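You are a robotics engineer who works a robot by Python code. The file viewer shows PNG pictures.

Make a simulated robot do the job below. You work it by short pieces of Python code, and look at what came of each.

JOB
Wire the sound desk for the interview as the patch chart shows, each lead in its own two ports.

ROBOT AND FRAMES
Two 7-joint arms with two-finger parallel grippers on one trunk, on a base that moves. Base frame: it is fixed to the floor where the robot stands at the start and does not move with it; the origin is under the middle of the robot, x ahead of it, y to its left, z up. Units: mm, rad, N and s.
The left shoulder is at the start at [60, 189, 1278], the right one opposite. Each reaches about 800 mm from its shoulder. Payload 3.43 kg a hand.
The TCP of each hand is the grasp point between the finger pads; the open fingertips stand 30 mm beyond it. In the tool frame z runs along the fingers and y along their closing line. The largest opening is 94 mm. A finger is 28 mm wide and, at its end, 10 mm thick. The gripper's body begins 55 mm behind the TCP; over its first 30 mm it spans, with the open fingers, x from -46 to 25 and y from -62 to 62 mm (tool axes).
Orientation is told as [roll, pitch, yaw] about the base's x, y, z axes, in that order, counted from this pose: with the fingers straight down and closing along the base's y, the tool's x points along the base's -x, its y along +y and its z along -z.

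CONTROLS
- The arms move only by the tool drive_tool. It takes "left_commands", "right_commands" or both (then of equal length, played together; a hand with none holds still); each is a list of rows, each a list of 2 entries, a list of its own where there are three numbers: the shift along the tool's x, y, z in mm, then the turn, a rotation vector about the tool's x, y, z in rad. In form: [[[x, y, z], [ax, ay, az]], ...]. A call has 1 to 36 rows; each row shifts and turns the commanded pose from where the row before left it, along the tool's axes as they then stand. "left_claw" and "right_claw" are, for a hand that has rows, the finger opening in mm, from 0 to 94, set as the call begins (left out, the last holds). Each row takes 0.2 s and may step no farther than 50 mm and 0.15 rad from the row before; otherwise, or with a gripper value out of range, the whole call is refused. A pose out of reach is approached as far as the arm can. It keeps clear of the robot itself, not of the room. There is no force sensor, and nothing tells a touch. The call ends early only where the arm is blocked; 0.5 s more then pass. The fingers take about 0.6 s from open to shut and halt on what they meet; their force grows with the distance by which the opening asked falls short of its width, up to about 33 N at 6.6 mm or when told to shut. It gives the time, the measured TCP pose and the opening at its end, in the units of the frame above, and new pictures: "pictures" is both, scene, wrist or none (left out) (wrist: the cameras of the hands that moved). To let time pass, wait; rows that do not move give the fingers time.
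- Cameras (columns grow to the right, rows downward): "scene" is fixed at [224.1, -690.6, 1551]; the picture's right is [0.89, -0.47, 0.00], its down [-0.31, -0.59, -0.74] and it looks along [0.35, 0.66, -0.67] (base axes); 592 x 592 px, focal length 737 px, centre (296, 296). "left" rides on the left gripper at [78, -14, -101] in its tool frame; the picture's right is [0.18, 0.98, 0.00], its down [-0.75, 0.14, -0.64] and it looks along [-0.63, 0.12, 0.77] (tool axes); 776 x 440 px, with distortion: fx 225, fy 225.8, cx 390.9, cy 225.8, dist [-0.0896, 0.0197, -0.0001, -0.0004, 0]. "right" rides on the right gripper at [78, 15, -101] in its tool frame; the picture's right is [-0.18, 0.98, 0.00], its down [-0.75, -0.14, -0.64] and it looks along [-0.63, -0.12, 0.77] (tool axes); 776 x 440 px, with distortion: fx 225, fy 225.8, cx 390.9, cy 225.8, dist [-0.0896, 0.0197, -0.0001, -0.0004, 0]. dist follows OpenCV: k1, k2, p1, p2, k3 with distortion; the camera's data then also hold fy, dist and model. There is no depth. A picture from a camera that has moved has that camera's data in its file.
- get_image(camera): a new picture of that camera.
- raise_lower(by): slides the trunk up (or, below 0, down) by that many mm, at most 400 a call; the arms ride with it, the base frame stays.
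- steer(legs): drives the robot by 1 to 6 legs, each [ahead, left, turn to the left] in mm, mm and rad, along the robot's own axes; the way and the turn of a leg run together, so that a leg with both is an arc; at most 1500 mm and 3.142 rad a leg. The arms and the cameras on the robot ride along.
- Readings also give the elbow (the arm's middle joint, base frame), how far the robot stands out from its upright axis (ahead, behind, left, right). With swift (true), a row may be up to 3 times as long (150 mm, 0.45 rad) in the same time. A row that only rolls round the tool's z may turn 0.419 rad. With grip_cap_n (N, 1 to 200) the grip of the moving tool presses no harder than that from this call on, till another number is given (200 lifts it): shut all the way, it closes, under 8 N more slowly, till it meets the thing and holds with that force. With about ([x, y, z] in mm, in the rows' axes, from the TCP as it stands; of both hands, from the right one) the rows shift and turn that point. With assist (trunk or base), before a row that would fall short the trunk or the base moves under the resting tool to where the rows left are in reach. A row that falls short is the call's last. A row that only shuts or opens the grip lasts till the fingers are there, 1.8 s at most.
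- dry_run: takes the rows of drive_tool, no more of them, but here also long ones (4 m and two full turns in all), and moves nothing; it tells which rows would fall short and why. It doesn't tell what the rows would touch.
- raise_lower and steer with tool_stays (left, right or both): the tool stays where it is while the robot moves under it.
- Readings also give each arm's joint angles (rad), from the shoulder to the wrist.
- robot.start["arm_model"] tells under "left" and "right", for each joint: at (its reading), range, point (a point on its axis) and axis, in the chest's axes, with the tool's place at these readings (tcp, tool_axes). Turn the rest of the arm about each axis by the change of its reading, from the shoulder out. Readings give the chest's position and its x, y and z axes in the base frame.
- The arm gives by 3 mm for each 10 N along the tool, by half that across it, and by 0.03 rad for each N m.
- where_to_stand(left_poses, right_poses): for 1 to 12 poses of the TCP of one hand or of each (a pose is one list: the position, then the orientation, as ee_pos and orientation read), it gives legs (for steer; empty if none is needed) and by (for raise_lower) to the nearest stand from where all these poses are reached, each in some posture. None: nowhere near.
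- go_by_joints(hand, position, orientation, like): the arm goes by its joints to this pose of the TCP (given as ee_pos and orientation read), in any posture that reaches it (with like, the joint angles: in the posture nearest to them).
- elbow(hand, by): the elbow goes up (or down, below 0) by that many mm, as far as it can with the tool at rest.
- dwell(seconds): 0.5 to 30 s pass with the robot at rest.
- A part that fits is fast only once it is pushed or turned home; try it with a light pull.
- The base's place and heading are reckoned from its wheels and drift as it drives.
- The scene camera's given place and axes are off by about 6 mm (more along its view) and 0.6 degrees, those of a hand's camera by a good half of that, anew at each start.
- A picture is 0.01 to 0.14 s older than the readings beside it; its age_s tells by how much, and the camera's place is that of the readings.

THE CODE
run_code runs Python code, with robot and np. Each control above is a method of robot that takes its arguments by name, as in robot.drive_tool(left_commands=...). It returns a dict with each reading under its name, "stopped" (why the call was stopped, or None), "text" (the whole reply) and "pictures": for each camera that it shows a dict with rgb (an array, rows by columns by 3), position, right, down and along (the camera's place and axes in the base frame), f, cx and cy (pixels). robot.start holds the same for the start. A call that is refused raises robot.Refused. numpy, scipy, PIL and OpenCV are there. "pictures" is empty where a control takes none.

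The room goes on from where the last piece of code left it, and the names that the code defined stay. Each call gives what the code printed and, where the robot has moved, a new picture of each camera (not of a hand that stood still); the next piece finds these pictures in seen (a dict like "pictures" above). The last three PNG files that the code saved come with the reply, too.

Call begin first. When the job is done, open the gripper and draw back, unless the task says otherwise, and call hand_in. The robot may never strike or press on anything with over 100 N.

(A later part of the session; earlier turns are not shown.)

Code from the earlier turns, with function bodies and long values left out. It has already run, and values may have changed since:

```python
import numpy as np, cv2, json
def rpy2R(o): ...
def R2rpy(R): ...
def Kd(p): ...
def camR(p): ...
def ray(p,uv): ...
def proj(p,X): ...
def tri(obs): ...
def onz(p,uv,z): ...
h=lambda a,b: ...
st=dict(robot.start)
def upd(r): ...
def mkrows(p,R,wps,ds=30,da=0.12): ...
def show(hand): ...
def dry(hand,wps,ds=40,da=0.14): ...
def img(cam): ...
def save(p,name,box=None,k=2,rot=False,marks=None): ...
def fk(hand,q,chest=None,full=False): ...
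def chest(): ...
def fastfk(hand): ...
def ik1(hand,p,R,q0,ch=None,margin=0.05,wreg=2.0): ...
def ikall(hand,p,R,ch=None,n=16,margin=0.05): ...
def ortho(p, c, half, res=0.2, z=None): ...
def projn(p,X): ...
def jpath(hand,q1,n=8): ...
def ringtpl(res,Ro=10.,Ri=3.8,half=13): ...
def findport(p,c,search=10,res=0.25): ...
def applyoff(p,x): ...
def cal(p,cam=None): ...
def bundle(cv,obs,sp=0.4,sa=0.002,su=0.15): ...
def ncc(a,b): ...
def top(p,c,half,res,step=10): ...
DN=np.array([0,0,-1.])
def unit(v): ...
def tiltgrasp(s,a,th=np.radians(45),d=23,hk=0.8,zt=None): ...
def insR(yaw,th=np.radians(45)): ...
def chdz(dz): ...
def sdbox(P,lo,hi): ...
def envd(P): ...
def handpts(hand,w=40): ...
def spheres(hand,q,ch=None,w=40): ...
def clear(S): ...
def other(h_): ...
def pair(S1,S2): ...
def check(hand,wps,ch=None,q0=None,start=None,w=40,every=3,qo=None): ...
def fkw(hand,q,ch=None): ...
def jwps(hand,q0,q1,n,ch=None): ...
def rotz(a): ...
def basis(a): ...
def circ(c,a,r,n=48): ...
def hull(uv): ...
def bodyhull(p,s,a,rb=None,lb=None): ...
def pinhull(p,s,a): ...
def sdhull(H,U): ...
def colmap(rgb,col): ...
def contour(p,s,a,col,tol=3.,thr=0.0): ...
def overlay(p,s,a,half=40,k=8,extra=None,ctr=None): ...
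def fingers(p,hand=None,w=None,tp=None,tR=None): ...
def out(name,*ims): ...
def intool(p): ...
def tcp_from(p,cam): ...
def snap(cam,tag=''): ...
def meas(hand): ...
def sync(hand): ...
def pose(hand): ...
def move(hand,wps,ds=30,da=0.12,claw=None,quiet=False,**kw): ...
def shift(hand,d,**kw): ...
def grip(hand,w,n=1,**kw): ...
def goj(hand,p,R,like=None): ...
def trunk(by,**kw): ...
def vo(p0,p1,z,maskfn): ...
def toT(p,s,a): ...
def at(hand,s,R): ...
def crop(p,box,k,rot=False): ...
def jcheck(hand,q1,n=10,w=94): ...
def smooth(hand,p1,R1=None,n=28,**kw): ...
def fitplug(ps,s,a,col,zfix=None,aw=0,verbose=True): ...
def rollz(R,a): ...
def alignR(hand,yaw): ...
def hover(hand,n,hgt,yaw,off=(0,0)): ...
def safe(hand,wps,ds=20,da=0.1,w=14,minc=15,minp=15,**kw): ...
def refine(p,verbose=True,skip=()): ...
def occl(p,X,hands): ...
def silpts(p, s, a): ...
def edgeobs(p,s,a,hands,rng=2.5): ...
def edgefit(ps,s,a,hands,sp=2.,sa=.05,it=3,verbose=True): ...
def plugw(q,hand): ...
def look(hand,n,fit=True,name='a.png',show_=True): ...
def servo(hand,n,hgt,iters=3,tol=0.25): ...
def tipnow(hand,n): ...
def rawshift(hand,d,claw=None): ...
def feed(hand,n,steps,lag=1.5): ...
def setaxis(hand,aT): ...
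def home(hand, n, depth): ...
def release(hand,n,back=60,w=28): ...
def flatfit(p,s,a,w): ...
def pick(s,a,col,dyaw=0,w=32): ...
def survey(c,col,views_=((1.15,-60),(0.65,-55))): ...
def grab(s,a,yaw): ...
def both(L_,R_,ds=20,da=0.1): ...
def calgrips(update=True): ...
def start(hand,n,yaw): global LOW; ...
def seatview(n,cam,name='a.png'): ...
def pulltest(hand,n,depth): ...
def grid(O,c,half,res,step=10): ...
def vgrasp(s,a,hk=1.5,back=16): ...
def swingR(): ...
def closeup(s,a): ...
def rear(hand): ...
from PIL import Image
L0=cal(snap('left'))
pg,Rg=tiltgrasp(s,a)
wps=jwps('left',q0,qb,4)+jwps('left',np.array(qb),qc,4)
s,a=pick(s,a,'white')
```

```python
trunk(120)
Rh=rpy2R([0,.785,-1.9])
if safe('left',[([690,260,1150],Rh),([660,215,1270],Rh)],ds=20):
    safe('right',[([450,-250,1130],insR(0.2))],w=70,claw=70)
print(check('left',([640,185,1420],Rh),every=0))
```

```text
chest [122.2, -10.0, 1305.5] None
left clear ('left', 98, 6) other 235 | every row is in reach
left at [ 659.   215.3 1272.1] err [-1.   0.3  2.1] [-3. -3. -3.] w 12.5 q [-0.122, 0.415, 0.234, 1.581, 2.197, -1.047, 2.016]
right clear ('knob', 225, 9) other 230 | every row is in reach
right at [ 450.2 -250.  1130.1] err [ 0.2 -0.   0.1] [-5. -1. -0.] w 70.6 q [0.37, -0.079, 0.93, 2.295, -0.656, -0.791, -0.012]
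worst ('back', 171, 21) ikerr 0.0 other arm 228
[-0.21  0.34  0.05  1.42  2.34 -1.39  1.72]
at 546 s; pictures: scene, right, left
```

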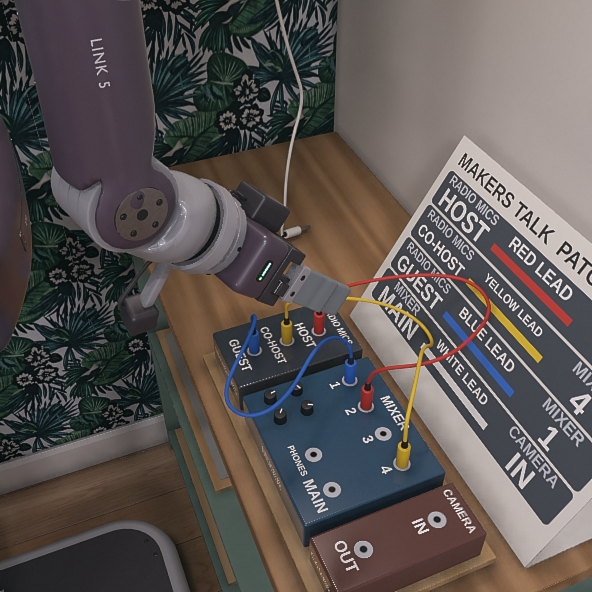

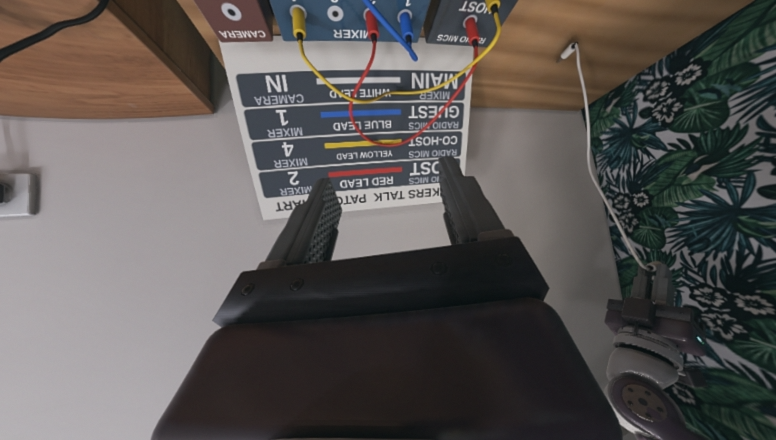

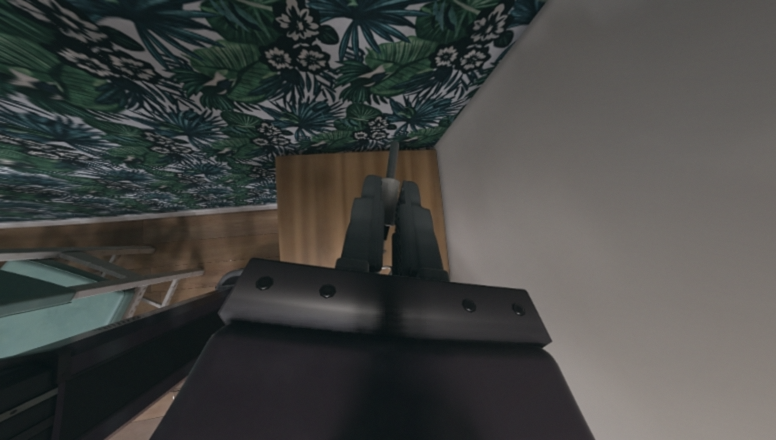

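```python
sc=cal(snap('scene'))
def curve(pts,n=200):
    pts=np.array(pts,float);d=np.r_[0,np.cumsum(np.linalg.norm(np.diff(pts,axis=0),axis=1))];t=np.linspace(0,d[-1],n)
    return np.c_[np.interp(t,d,pts[:,0]),np.interp(t,d,pts[:,1])]
f2=lambda P:[(775.5-x/2+.25-.5,439.5-y/2+.25-.5) for x,y in P]
A1=curve(f2([(890,650),(905,600),(950,553),(1000,535),(1060,530),(1150,532),(1185,527)]))
A2=curve(f2([(1185,524),(1150,505),(1080,487),(1000,480),(940,487),(900,502),(876,530),(868,560)]))
BL=[]
for A,SP in((A1,[(254,325),(250,325),(243,345),(233,375),(227,400)]),(A2,[(240,415),(265,412),(290,388),(305,362),(325,340),(345,342)])):
    for uv in SP:
        r=[tri([(sc,uv),(L0,u)]) for u in A];i=int(np.argmin([sum(x[1]) for x in r]));print(uv,r[i][0].round(0),r[i][1]);BL.append(r[i][0])
```

```text
(254, 325) [480. -89. 907.] [0.0, 0.0]
(250, 325) [ 459. -129.  951.] [0.0, 0.0]
(243, 345) [ 436. -159.  957.] [0.1, 0.1]
(233, 375) [ 407. -197.  960.] [0.0, 0.0]
(227, 400) [ 386. -228.  964.] [0.1, 0.1]
(240, 415) [ 390. -252.  964.] [0.2, 0.2]
(265, 412) [ 412. -263.  968.] [0.2, 0.2]
(290, 388) [ 447. -249.  971.] [0.0, 0.0]
(305, 362) [ 479. -223.  968.] [0.0, 0.0]
(325, 340) [ 520. -194.  956.] [0.1, 0.1]
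(345, 342) [ 546. -194.  938.] [0.6, 0.6]
at 546 s; pictures: none, as the robot has not moved
```

```python
BLc=np.array([[480,-86,900],[475,-100,935],[459,-129,951],[436,-159,957],[407,-197,960],[386,-228,964],[390,-252,964],[412,-263,968],[447,-249,971],[479,-223,968],[520,-194,956],[546,-190,938],[560,-187,900]],float)
def dens(P,ds=6):
    d=np.r_[0,np.cumsum(np.linalg.norm(np.diff(P,axis=0),axis=1))];t=np.arange(0,d[-1],ds);return np.stack([np.interp(t,d,P[:,i]) for i in range(3)],1)
YLc=np.array([[548,-318,860],[548,-318,910],[560,-315,950],[590,-300,985]],float)
CAB=np.vstack([dens(BLc),dens(YLc)])
def cabclear(S): return round(float((np.linalg.norm(S[:,None,:3]-CAB[None],axis=2)-S[:,3:4]-3).min()))
for hand,n,yaws in(('left','IN',(-.3,-.5,-.7)),('left','MAIN',(-.3,0,.3)),('right','MAIN',(.4,.7,1.)),('right','IN',(.4,.7,1.))):
  for yaw in yaws:
    p,R=hover(hand,n,-30,yaw);p2,R2=hover(hand,n,40,yaw);p3=p-50*R[:,2]
    sol=ikall(hand,p,R,chdz(-60))
    r=robot.where_to_stand(**{hand+'_poses':[[*map(float,x),*map(float,R2rpy(R))] for x in(p,p2,p3)]})
    print(hand,n,yaw,[(q.round(2).tolist(),cabclear(spheres(hand,q,chdz(-60),24)[0])) for q in sol[:1]],r['text'][:200].replace('\n',' '))
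```

```text
left IN -0.3 [([-1.14, 1.7, 0.03, 0.47, 2.09, -0.72, -1.46], 47)] legs: [[0.0, -225.0, 0.0]] by: 0.0
left IN -0.5 [([-1.09, 1.45, 0.29, 0.62, 1.82, -0.49, -1.32], 25)] legs: [[0.0, -225.0, 0.0]] by: 0.0
left IN -0.7 [([-1.04, 1.31, 0.53, 0.57, 1.58, -0.31, -1.27], 9)] legs: [[0.0, -150.0, 0.0]] by: 0.0
left MAIN -0.3 [([-1.24, 1.05, 0.75, 0.82, 1.63, -0.66, -0.78], 4)] legs: [[-75.0, -150.0, 0.0]] by: 0.0
left MAIN 0 [([-1.28, 1.29, 0.46, 0.74, 2.01, -0.87, -0.91], 8)] legs: [[-75.0, -150.0, 0.0]] by: 0.0
left MAIN 0.3 [([-1.28, 1.66, 0.08, 0.48, 2.29, -1.2, -1.03], 21)] legs: [[-75.0, -225.0, 0.0]] by: 0.0
right MAIN 0.4 [([0.75, 1.06, 0.44, 2.04, -0.95, -0.97, -0.45], 23)] legs: [] by: 0.0
right MAIN 0.7 [([0.78, 1.11, 0.28, 1.97, -1.36, -0.81, -0.32], 36)] legs: [] by: 0.0
right MAIN 1.0 [([0.76, 1.15, 0.22, 1.83, -1.8, -0.77, -0.08], 51)] legs: [] by: 0.0
right IN 0.4 [([0.74, 1.14, 0.23, 1.76, -1.24, -0.79, 0.0], 50)] legs: [] by: 0.0
right IN 0.7 [([0.76, 1.21, 0.17, 1.6, -1.73, -0.8, 0.24], 52)] legs: [] by: 0.0
right IN 1.0 [([0.75, 1.05, 0.67, 0.96, -2.19, -0.99, 0.53], 56)] legs: [] by: -100.0
at 546 s; pictures: scene
```

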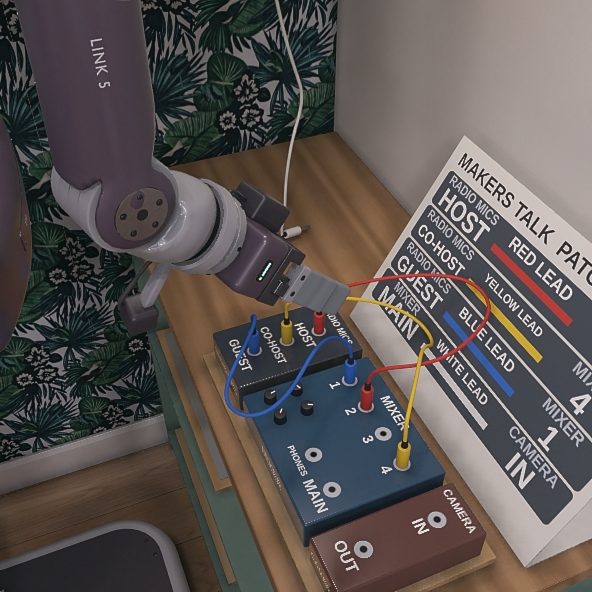

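```python
trunk(80)
print(pose('left')[0],pose('right')[0])
smooth('left',[645,215,1500],Rh)
safe('right',[([470,-70,1140],insR(0.6)),([520,50,1040],insR(0.85))],w=70)
print('cab',cabclear(spheres('right',np.array(st['right_joint angles']),None,70)[0]))
upd(robot.dwell(seconds=20))
```

```text
chest [121.0, -11.8, 1386.8] None
[ 659.01  215.69 1352.22] [ 450.67 -250.54 1209.09]
left at [ 645.7  215.  1499.6] err [ 0.7  0.  -0.4] [-5.  3.  0.] w 12.5 q [-0.127, 0.326, 0.037, 1.431, 2.34, -1.339, 1.658]
right clear ('box', 170, 6) other 144 | every row is in reach
right at [ 520.9   50.4 1041. ] err [0.9 0.4 1. ] [ 1. -2. -5.] w 70.6 q [-0.604, 0.709, 0.967, 1.442, -0.344, -0.766, 0.01]
cab 114
at 578 s; pictures: scene, right, left
```

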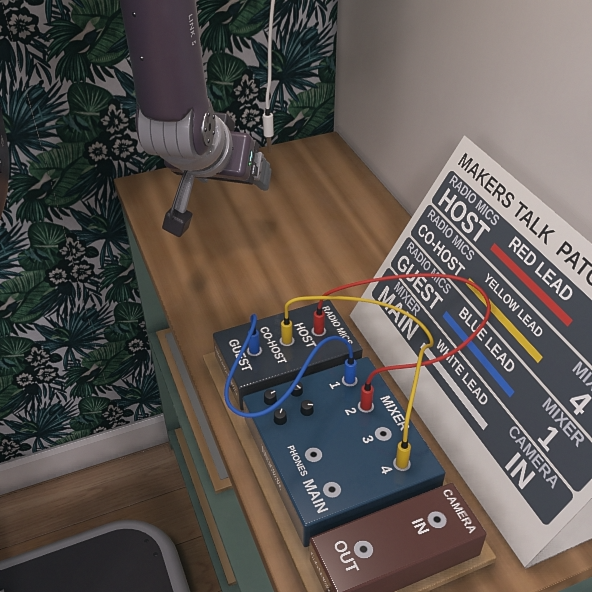

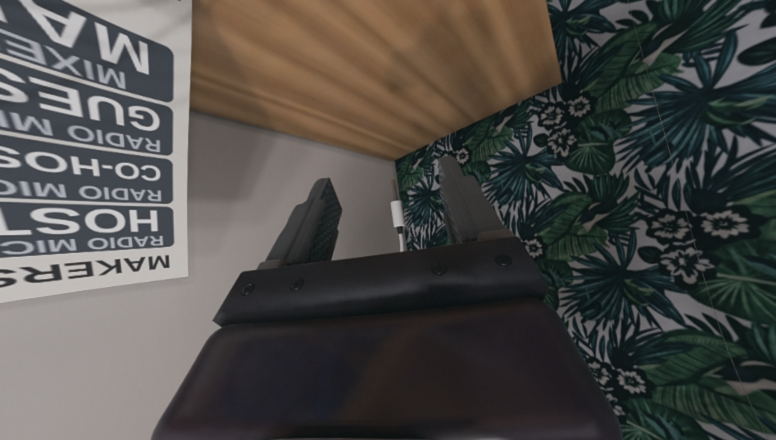

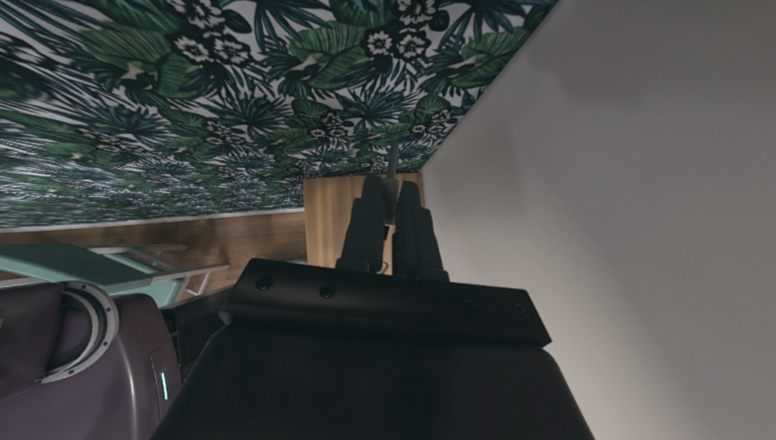

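```python
pr=snap('right');sc=snap('scene')
c,res=tri([(cal(pr),(397,213.5)),(cal(sc),(268.5,125))]);print(c,res)
s_=c+[0,0,-16]
out('b.png',overlay(cal(pr),s_,DN,40,6),overlay(cal(sc),s_,DN,40,6))
if max(res)<4 and 960<c[2]<1060: s,a=survey(c,'white')
```

```text
[ 629.42  162.   1018.85] [0.6, 0.6]
right clear ('chart', 119, 6) other 153 | every row is in reach
right at [ 598.9   90.  1037.3] err [ 1.3  0.3 -0.1] [-3. -5.  2.] w 70.6 q [-0.503, 1.009, 0.604, 1.211, -1.049, -0.581, 0.386]
right clear ('chart', 125, 6) other 109 | every row is in reach
right at [ 572.3  117.7 1037.6] err [1.5 0.9 0.2] [ 3.  2. -3.] w 70.6 q [-0.766, 0.855, 0.845, 1.187, 0.024, -0.532, -0.003]
edgefit moved [-1.64 -0.97  1.22] tip moved [-0.64  0.18  1.26] axis [ 0.03  0.04 -1.  ] n [73, 77, 78] bias [-0.22  0.15 -0.7 ]
[ 627.78  161.03 1004.08] [ 0.03  0.04 -1.  ]
at 582 s; pictures: scene, right, b.png, a.png
```

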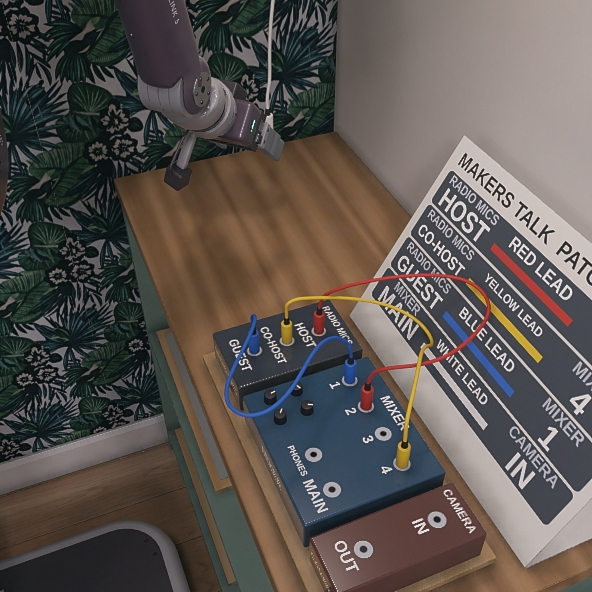

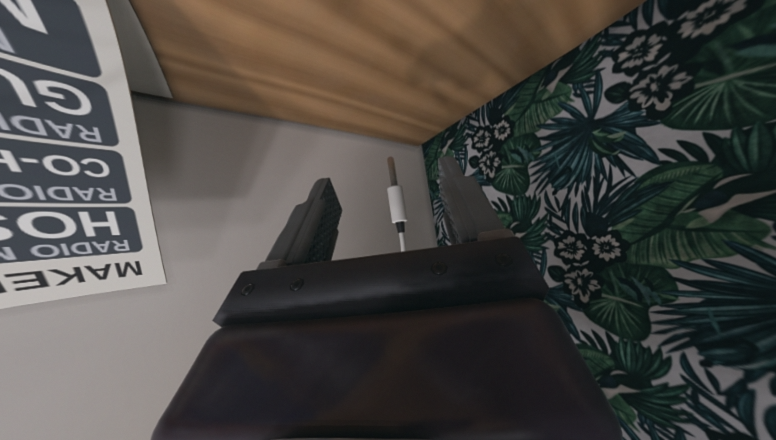

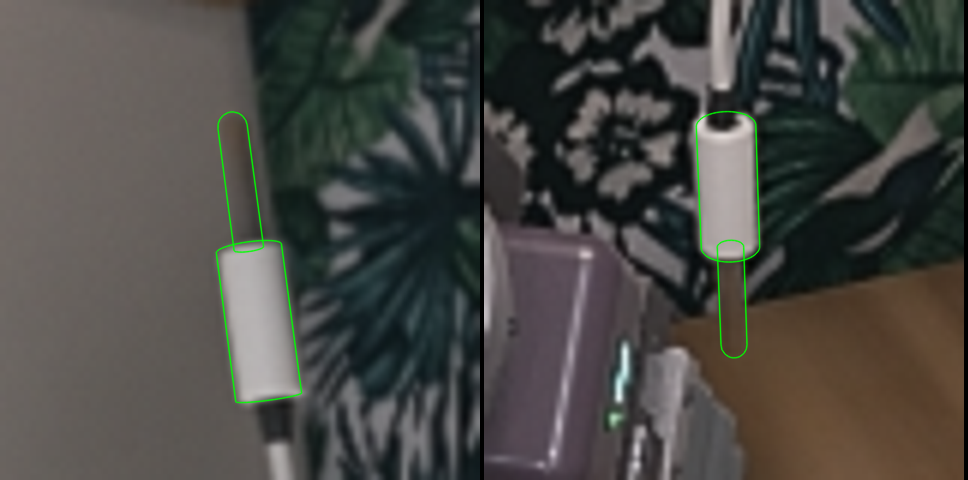

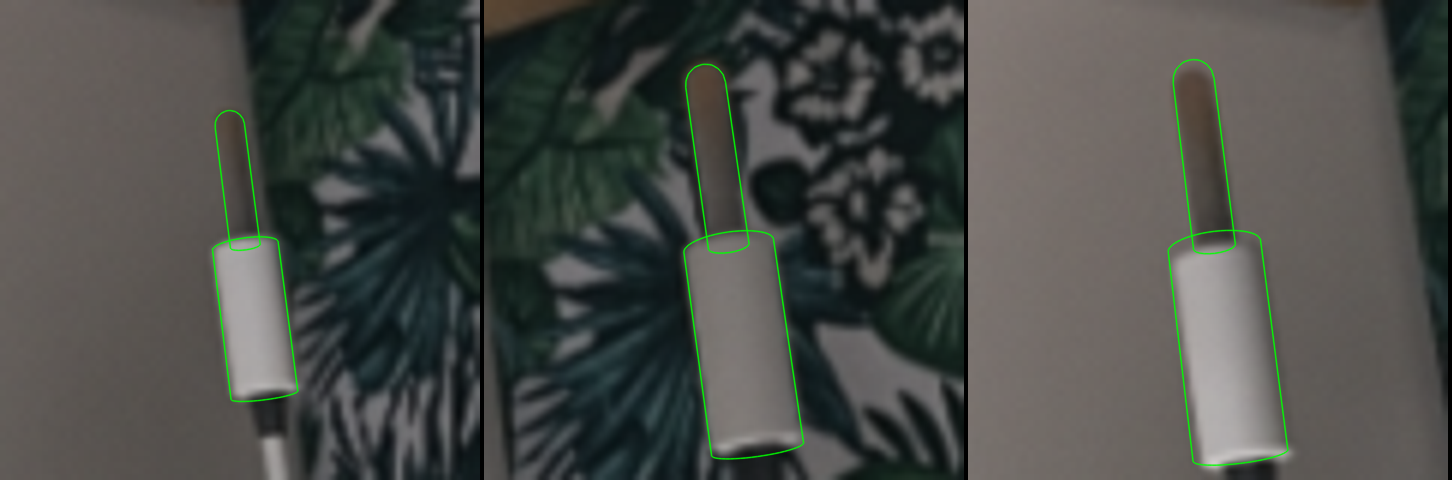

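```python
upd(robot.dwell(seconds=4));p3=snap('right')
s,a=edgefit([cal(pr),cal(p3),cal(sc)],np.array([629,162,1003.3]),DN,[],sp=1.5,sa=.008);print(s,a)
out('b.png',*[overlay(cal(q),s,a,40,6) for q in(pr,p3,sc)])
grab(s,a,0.65)
```

```text
edgefit moved [-0.27 -0.09  0.61] tip moved [0.4  0.91 0.63] axis [ 0.02  0.03 -1.  ] n [76, 79, 69] bias [-0.17 -0.65  0.18]
[ 628.73  161.91 1003.91] [ 0.02  0.03 -1.  ]
right at [ 594.6  134.7 1038.9] err [ 0.6 -0.2  0.5] [ 0. -1. -1.] w 44.2 q [-0.764, 0.925, 0.773, 1.1, 0.035, -0.445, -0.017]
right at [ 615.2  150.4 1038.7] err [1.3 0.3 0.3] [-0. -1. -1.] w 44.2 q [-0.766, 1.0, 0.703, 1.016, 0.044, -0.365, -0.026]
edgefit moved [0.49 0.89 0.75] tip moved [ 0.41 -0.05  0.74] axis [ 0.02  0.   -1.  ] n [77] bias [-0.29]
in tool (array([11.95,  1.39, 37.29]), array([ 0.7 , -0.01,  0.72]))
right width 24.3 None
right width 17.5 None
right width 12.7 None
at 590 s; pictures: scene, right, b.png, a.png
```

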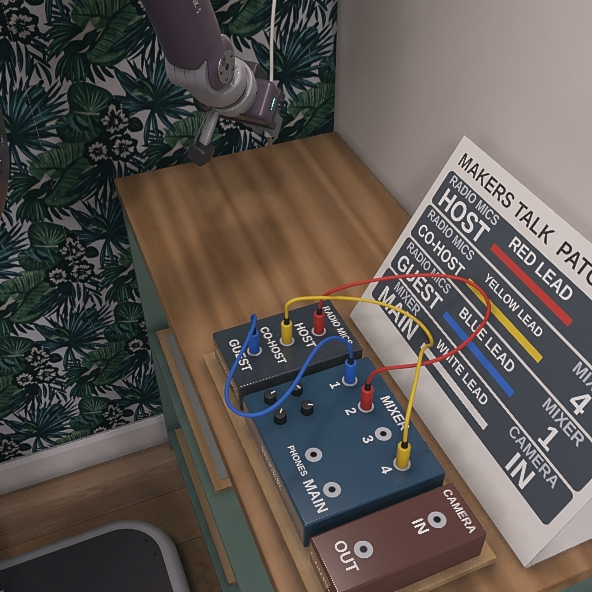

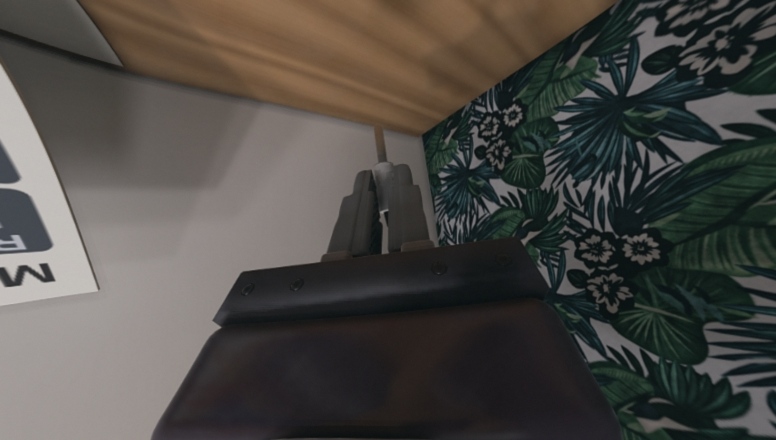

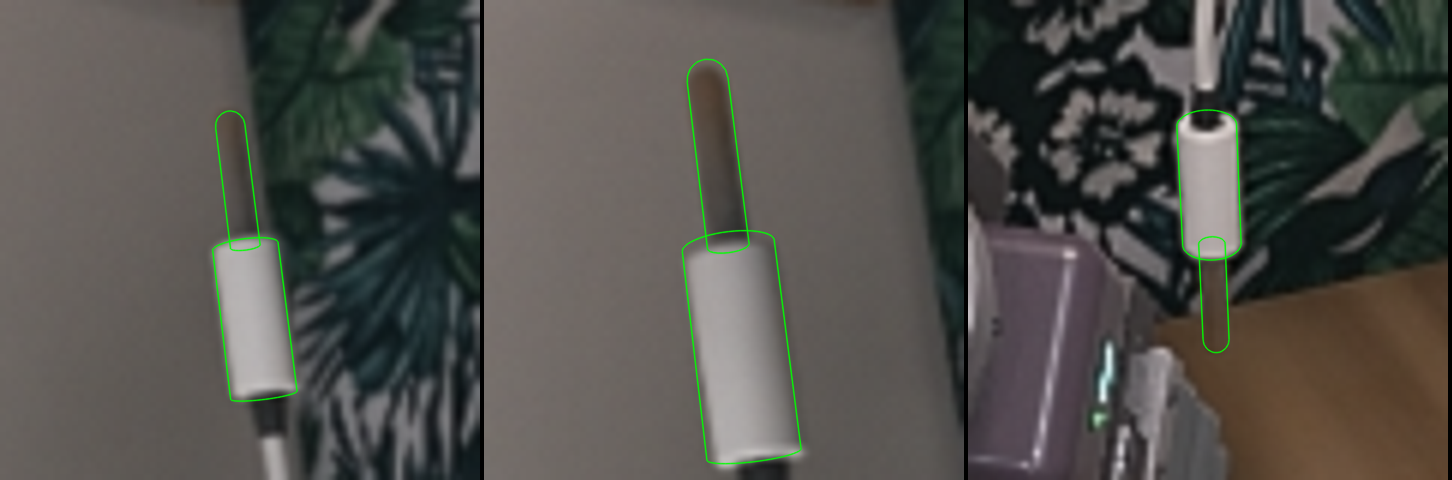

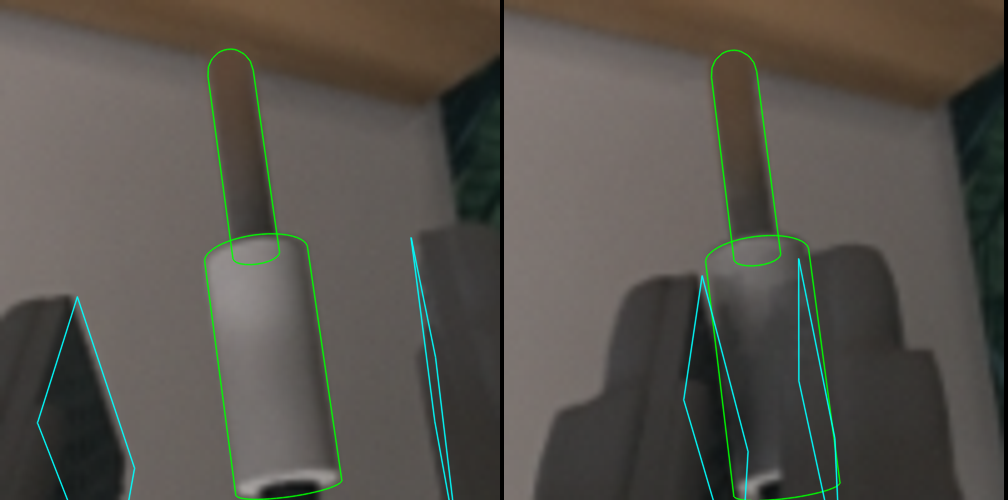

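```python
D=np.array([0,25,85.]);R=Rh
w1=[(np.array([660,165,1340])+D,R),(np.array([665,150,1320])+D,rollz(R,1)),(np.array([665,140,1300])+D,rollz(R,2.1)),(np.array([660,135,1280])+D,rollz(R,np.pi))]
ok=safe('left',w1,ds=20,da=0.14)
if ok: ok=safe('left',(np.array([650,185,1250])+D,insR(1.0,np.radians(55))))
print(np.linalg.norm(rear('left')-rear('right')) if ok else '')
```

```text
left clear ('back', 108, 33) other 77 | every row is in reach
left at [ 660.4  160.9 1364.2] err [ 0.4  0.9 -0.8] [-5.  2. -2.] w 12.5 q [-0.246, 0.522, 0.075, 1.58, 2.269, -1.162, -1.11]
left clear ('back', 173, 12) other 56 | every row is in reach
left at [ 650.8  210.4 1334. ] err [ 0.8  0.4 -1. ] [-5.  5.  1.] w 12.5 q [-0.182, 0.38, 0.239, 1.848, 1.792, -0.929, -0.841]
311.99516420181686
at 598 s; pictures: scene, left
```

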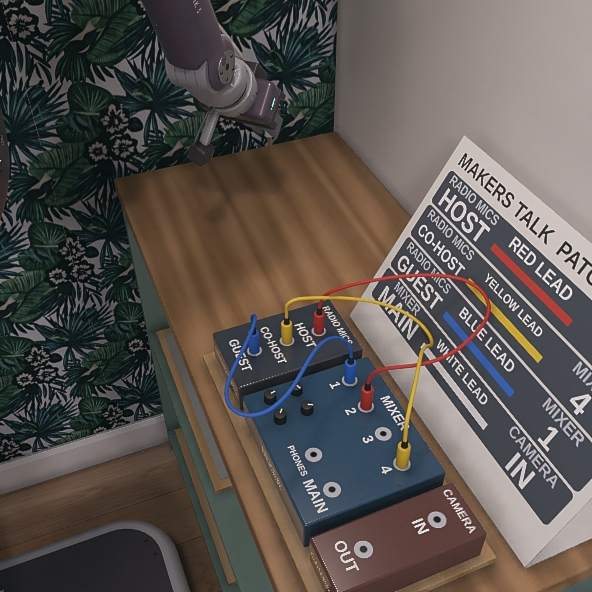

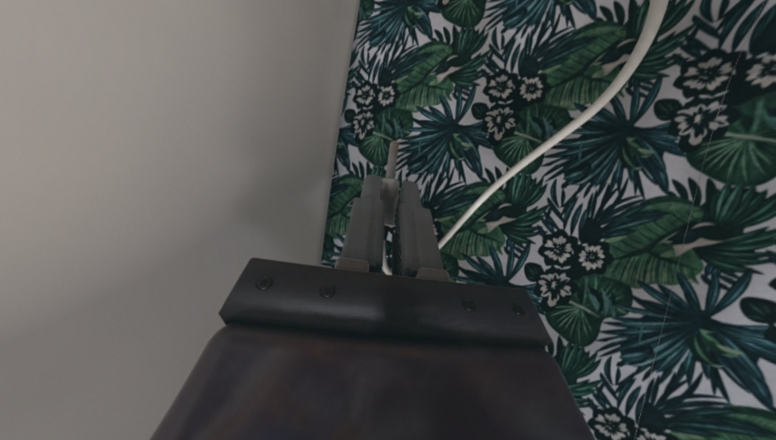

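```python
ok=safe('right',(np.array([590,20,1000])+D,insR(.55)))
print(np.linalg.norm(rear('left')-rear('right')))
if ok: ok=safe('left',[(np.array([640,215,1200])+D,insR(.7,np.radians(60)))])
print(np.linalg.norm(rear('left')-rear('right')))
```

```text
right clear ('chart', 144, 6) other 55 | every row is in reach
right at [ 590.2   45.7 1085.1] err [0.2 0.7 0.1] [ 2. -0. -0.] w 12.7 q [-0.613, 0.632, 0.904, 1.375, -0.047, -0.557, 0.016]
315.9456970179491
left clear ('left', 178, 3) other 70 | every row is in reach
left at [ 639.6  241.2 1283.7] err [-0.4  1.2 -1.3] [-7.  7. -3.] w 12.5 q [-0.051, 0.278, 0.492, 2.004, 1.07, -0.826, -0.372]
293.98106620048816
at 601 s; pictures: scene, right, left
```

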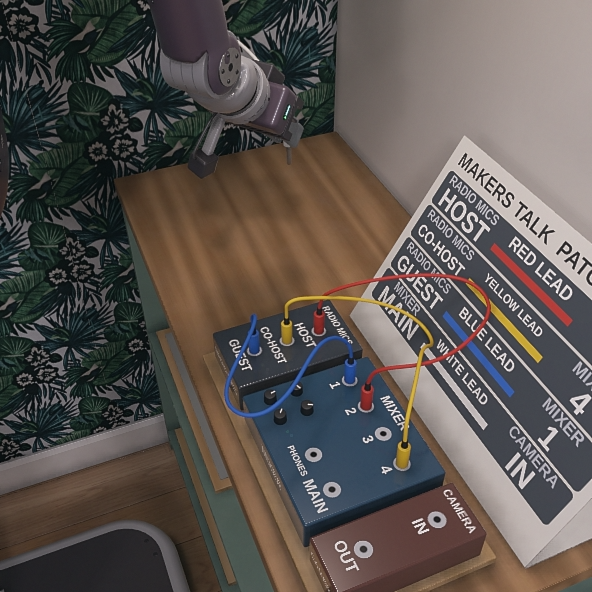

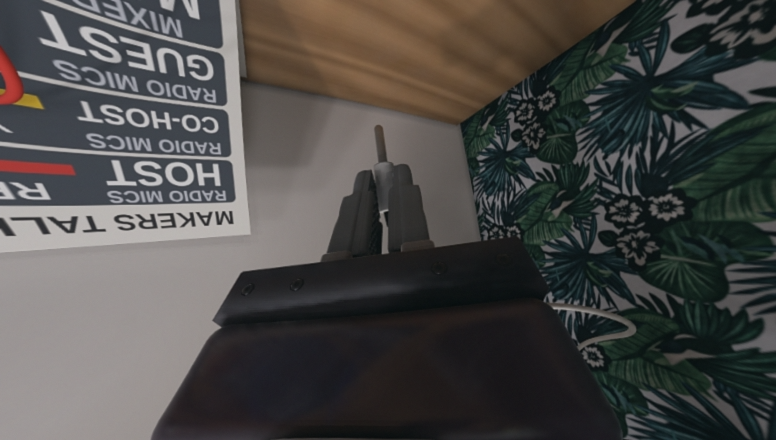

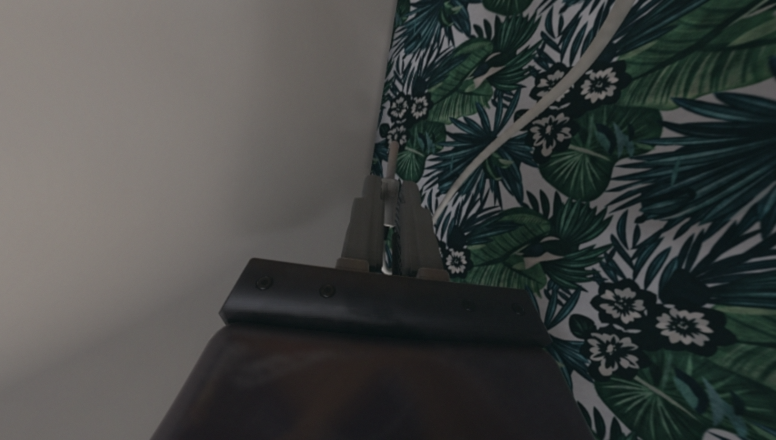

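```python
ims=[]
def peek():
    ims.append(np.hstack([snap('left')['rgb'][::-1,::-1],snap('right')['rgb'][::-1,::-1]]));print('rear dist',np.linalg.norm(rear('left')-rear('right')).round())
peek()
for P,Rr in [([615,245,1290],insR(.3,np.radians(60))),([590,245,1290],insR(-.1,np.radians(60)))]:
    if not safe('left',(np.array(P,float),Rr)): break
    upd(robot.dwell(seconds=1));peek()
Image.fromarray(np.vstack(ims)).save('a.png')
```

```text
rear dist 294.0
left clear ('left', 178, 15) other 87 | every row is in reach
left at [ 615.   245.9 1287.6] err [ 0.   0.9 -2.4] [-5.  4.  3.] w 12.5 q [0.18, 0.089, 0.63, 2.162, 0.265, -0.791, -0.073]
rear dist 293.0
left clear ('left', 148, 36) other 145 | every row is in reach
left at [ 590.3  245.  1289.7] err [ 0.3  0.  -0.3] [-5.  3.  3.] w 12.5 q [0.494, 0.063, 0.634, 2.217, -0.583, -0.848, 0.15]
rear dist 285.0
at 606 s; pictures: scene, left, a.png
```

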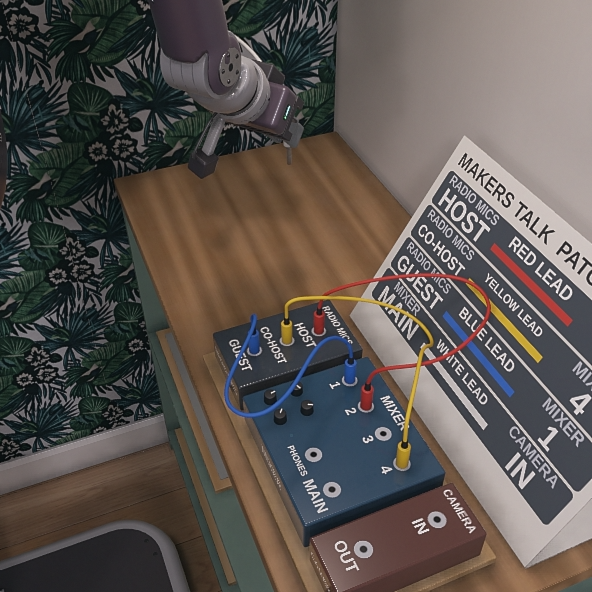

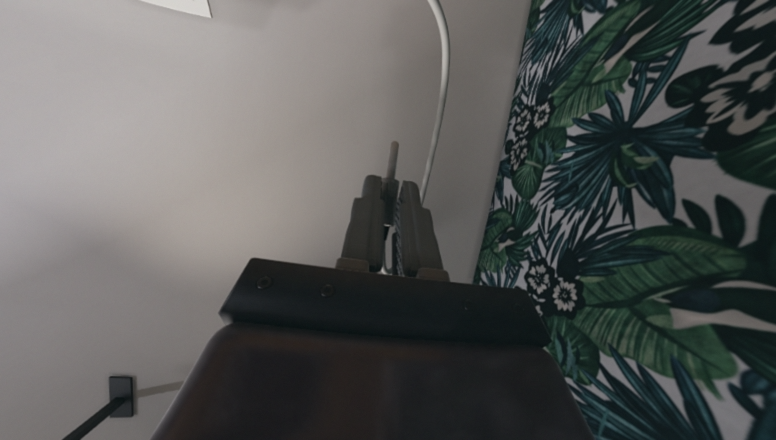

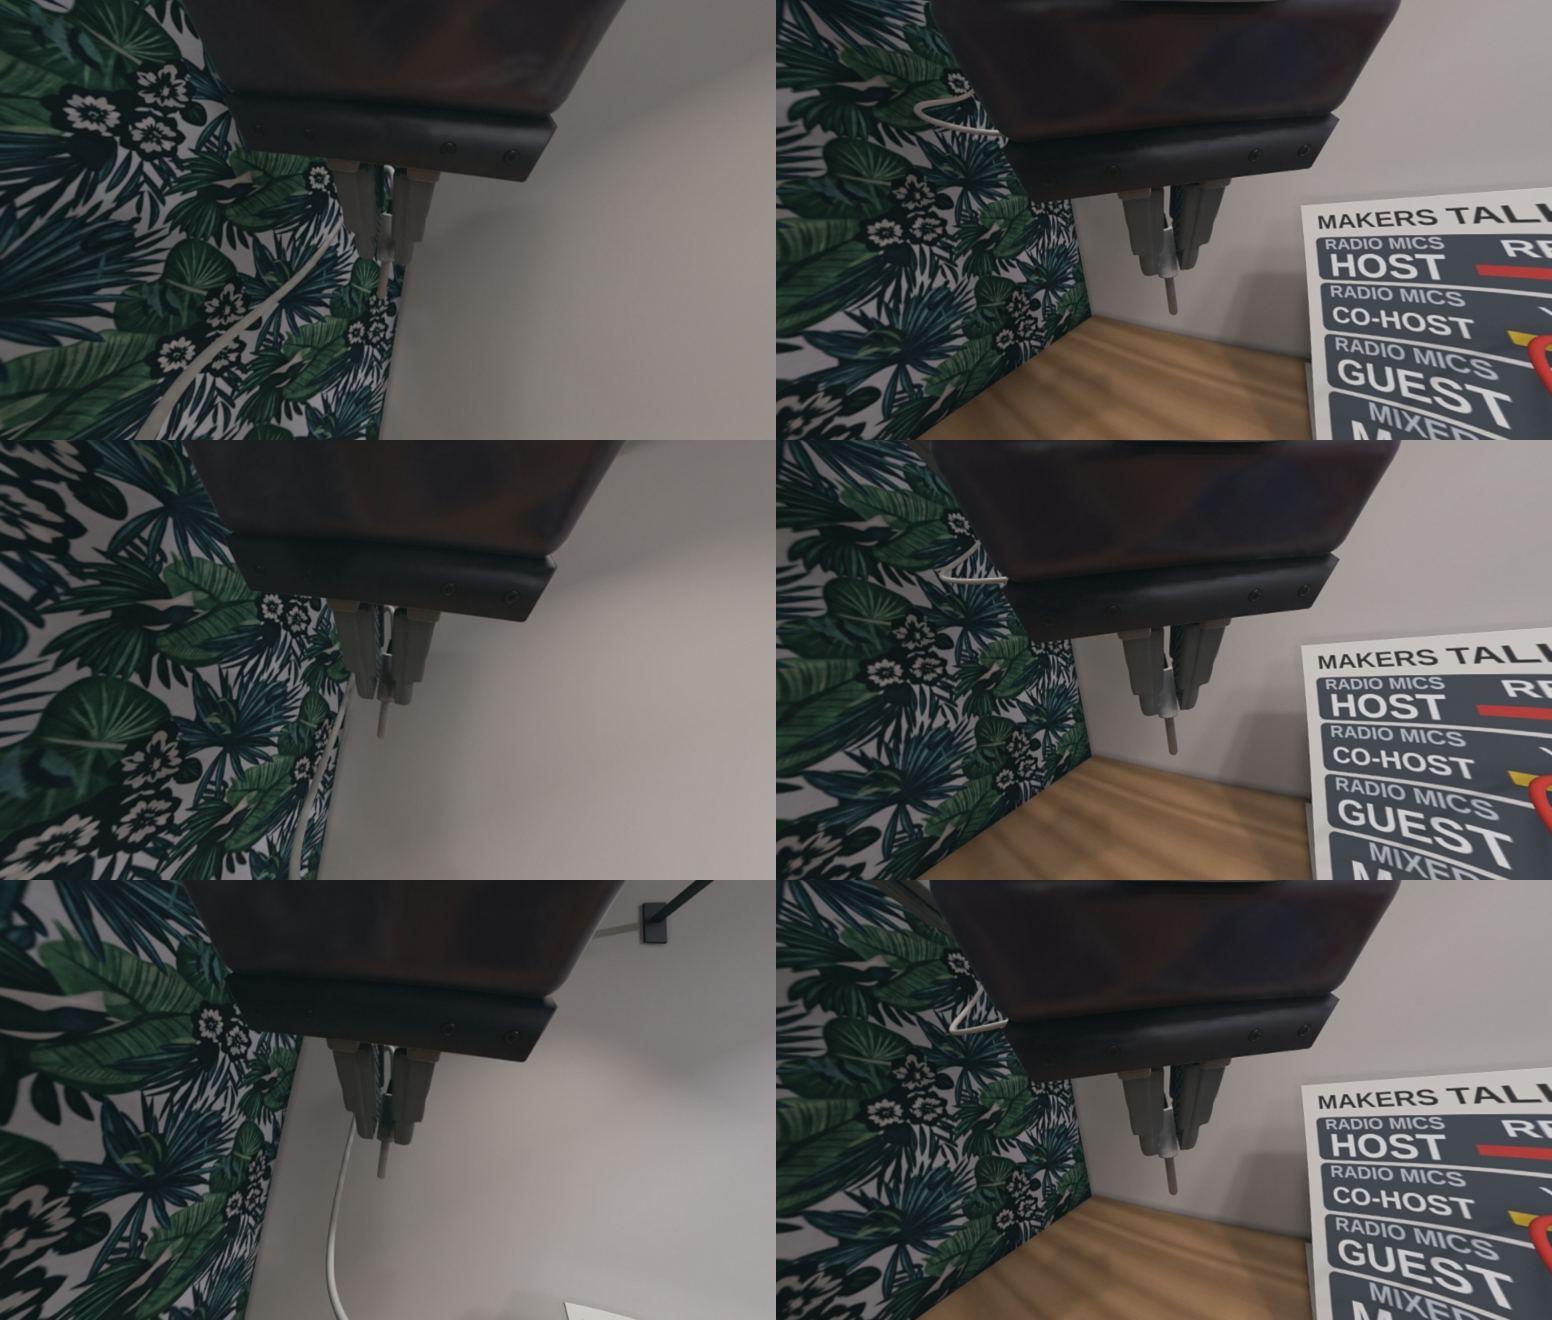

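```python
ims=[]
for P,Rr in [([585,235,1280],insR(-.5,np.radians(55))),([580,220,1250],insR(-.7,np.radians(40))),([580,200,1180],insR(-.7))]:
    if not safe('left',(np.array(P,float),Rr)): break
    upd(robot.dwell(seconds=1));peek()
Image.fromarray(np.vstack(ims)).save('a.png')
```

```text
left clear ('left', 93, 36) other 170 | every row is in reach
left at [ 584.7  234.5 1279.7] err [-0.3 -0.5 -0.3] [-4. -0.  7.] w 12.5 q [0.635, 0.213, 0.487, 2.136, -1.258, -0.836, 0.36]
rear dist 263.0
left clear ('left', 94, 36) other 143 | every row is in reach
left at [ 580.1  221.1 1249.3] err [ 0.1  1.1 -0.7] [-6. -0.  4.] w 12.5 q [0.539, 0.321, 0.346, 2.089, -1.637, -0.63, 0.627]
rear dist 222.0
left clear ('left', 103, 36) other 102 | every row is in reach
left at [ 579.9  199.4 1178.8] err [-0.1 -0.6 -1.2] [-2.  2. -1.] w 12.5 q [0.517, 0.44, 0.583, 1.969, -1.271, -0.731, 0.206]
rear dist 161.0
at 613 s; pictures: scene, left, a.png
```

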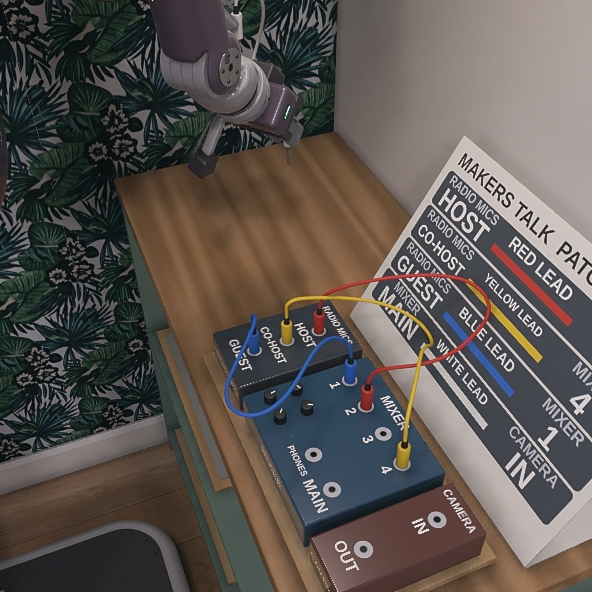

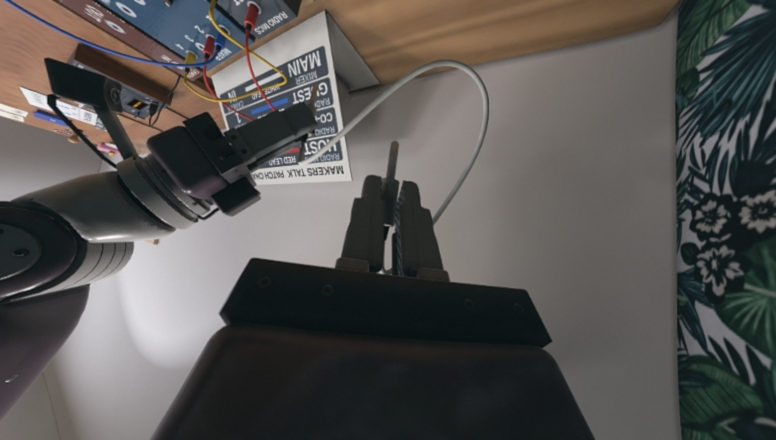

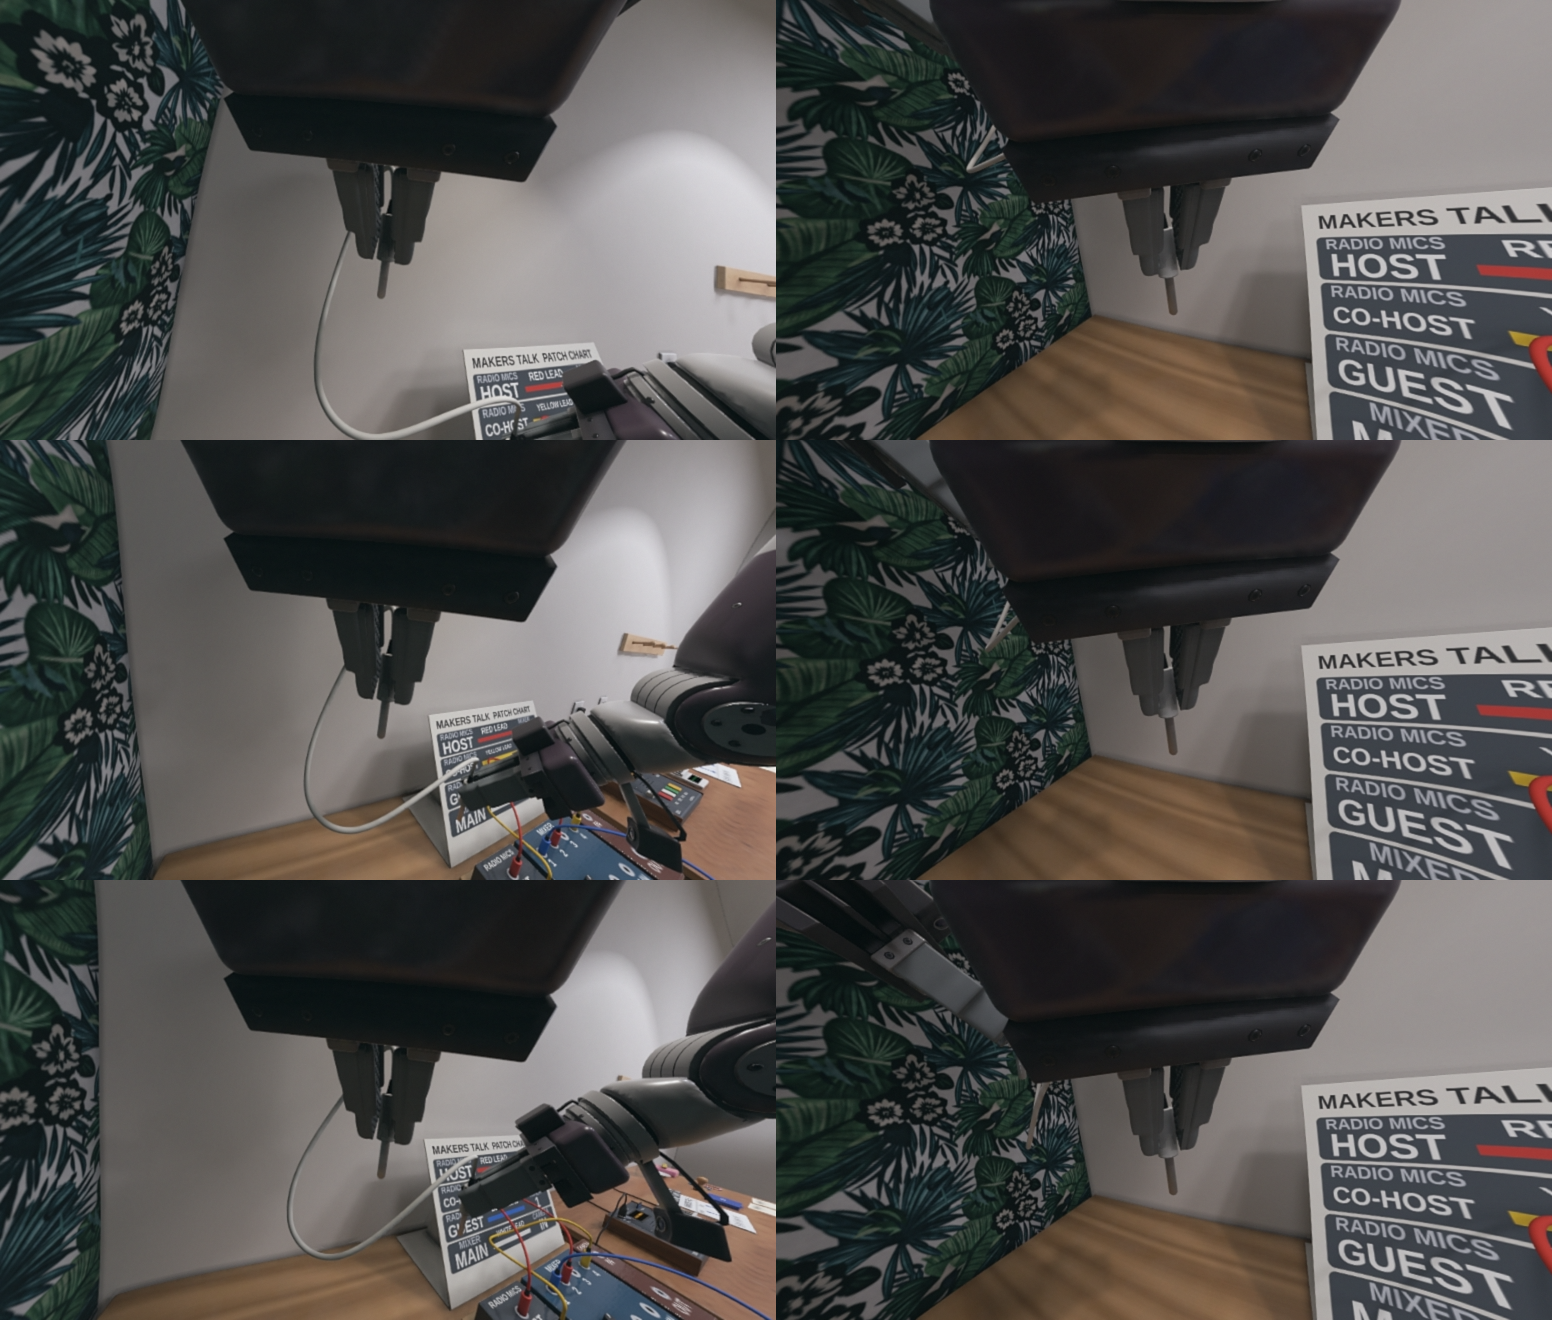

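```python
def chat(ahead,left,turn,z):
    cp,cR=chest();return (np.r_[(cp+cR@[ahead,left,0])[:2],z],rotz(turn)@cR)
for legs in [(-90,-230,0),(-110,-270,0),(-100,-300,0.1),(-130,-320,0.1)]:
  for z in (1240,1300):
    ch=chat(*legs,z);o=[]
    Ss={}
    for hand,n,yaw in(('left','MAIN',0.1),('right','IN',0.75)):
        p,R=hover(hand,n,-30,yaw);q,e=ik1(hand,p,R,[0,.9,.6,1.4,1. if hand=='left' else -1,-.9,0],ch,wreg=.5);Ss[hand]=spheres(hand,q,ch,24)[0]
        o.append((q.round(2).tolist(),round(e,1),cabclear(Ss[hand])))
    print(legs,z,ch[0].round(),o,'pair',pair(Ss['left'],Ss['right']))
def P6(p,R): return [*map(float,p),*map(float,R2rpy(R))]
pL,RL=hover('left','MAIN',-30,0.1);pR,RR=hover('right','IN',-30,.75)
print(robot.where_to_stand(left_poses=[P6(pL,RL),P6(pL-60*RL[:,2],RL),P6(pL+[0,-50,80],RL),P6(pL+[-40,-60,200],RL)],right_poses=[P6(pR,RR),P6(pR-60*RR[:,2],RR),P6(pR+[0,-80,200],RR)])['text'])
```

```text
(-90, -230, 0) 1240 [  10. -230. 1240.] [([-0.84, 0.94, 0.6, 1.5, 1.14, -0.73, -0.15], np.float64(0.0), 13), ([0.11, 1.0, 0.52, 1.41, -1.16, -0.67, 0.27], np.float64(0.0), 50)] pair 44
(-90, -230, 0) 1300 [  10. -230. 1300.] [([-0.84, 1.15, 0.59, 1.33, 1.12, -0.75, -0.11], np.float64(0.0), 13), ([0.11, 1.2, 0.5, 1.25, -1.13, -0.68, 0.23], np.float64(0.0), 50)] pair 44
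(-110, -270, 0) 1240 [ -14. -267. 1240.] [([-0.71, 0.91, 0.65, 1.52, 0.98, -0.74, -0.1], np.float64(0.0), 13), ([0.0, 1.04, 0.48, 1.36, -1.11, -0.62, 0.33], np.float64(0.0), 50)] pair 55
(-110, -270, 0) 1300 [ -14. -267. 1300.] [([-0.71, 1.12, 0.64, 1.35, 0.95, -0.76, -0.06], np.float64(0.0), 13), ([0.0, 1.24, 0.46, 1.2, -1.08, -0.63, 0.3], np.float64(0.0), 50)] pair 55
(-100, -300, 0.1) 1240 [  -7. -298. 1240.] [([-0.74, 0.89, 0.68, 1.54, 0.88, -0.75, -0.06], np.float64(0.0), 13), ([0.04, 0.97, 0.57, 1.43, -0.94, -0.65, 0.2], np.float64(0.0), 50)] pair 55
(-100, -300, 0.1) 1300 [  -7. -298. 1300.] [([-0.74, 1.1, 0.67, 1.37, 0.86, -0.77, -0.03], np.float64(0.0), 13), ([0.04, 1.17, 0.56, 1.27, -0.91, -0.67, 0.17], np.float64(0.0), 50)] pair 55
(-130, -320, 0.1) 1240 [ -39. -315. 1240.] [([-0.64, 0.91, 0.65, 1.49, 0.81, -0.72, -0.11], np.float64(0.0), 13), ([-0.0, 1.04, 0.48, 1.34, -1.0, -0.59, 0.33], np.float64(0.0), 50)] pair 55
(-130, -320, 0.1) 1300 [ -39. -315. 1300.] [([-0.64, 1.12, 0.64, 1.33, 0.79, -0.74, -0.07], np.float64(0.0), 13), ([-0.0, 1.25, 0.46, 1.18, -0.97, -0.6, 0.3], np.float64(0.0), 50)] pair 55
legs: [[-75.0, -300.0, 0.0], [0.0, 0.0, 0.262]]
by: 0.0
at 613 s; pictures: scene
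```

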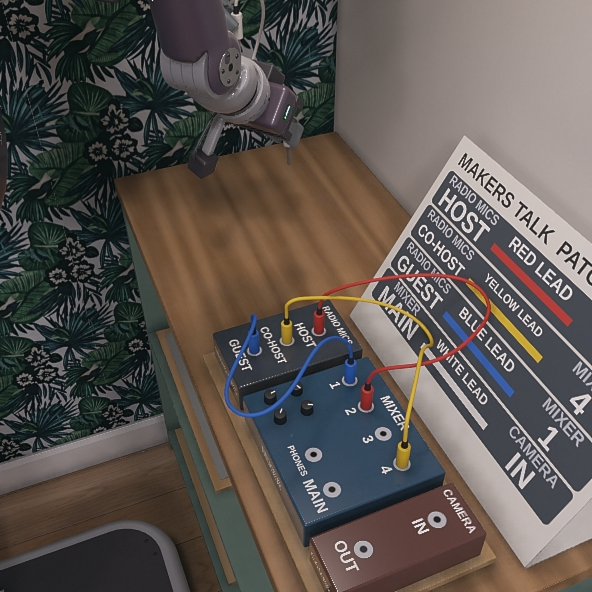

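```python
ok=both((np.array([590,220,1220.]),insR(-.6)),(np.array([590,20,1220.]),insR(.5)))
if ok: ok=both((np.array([600,150,1220.]),insR(-.4)),(np.array([585,-210,1220.]),insR(.3)))
print(np.linalg.norm(rear('left')-rear('right')))
ims=[];peek();Image.fromarray(np.vstack(ims)).save('a.png')
```

```text
left err [ 0.  -0.4 -0.9] [0.541, 0.358, 0.494, 2.026, -1.321, -0.688, 0.372]
right err [1.2 0.6 2. ] [-0.571, 0.22, 0.817, 1.653, -0.049, -0.333, 0.03]
left err [ 1.  -1.4 -0.7] [0.222, 0.213, 0.656, 2.051, -0.675, -0.599, 0.199]
right err [-0.7 -1.3 -0.2] [0.079, 0.152, 0.785, 1.894, -0.702, -0.525, 0.286]
346.23714488964623
rear dist 346.0
at 619 s; pictures: scene, right, left, a.png
```

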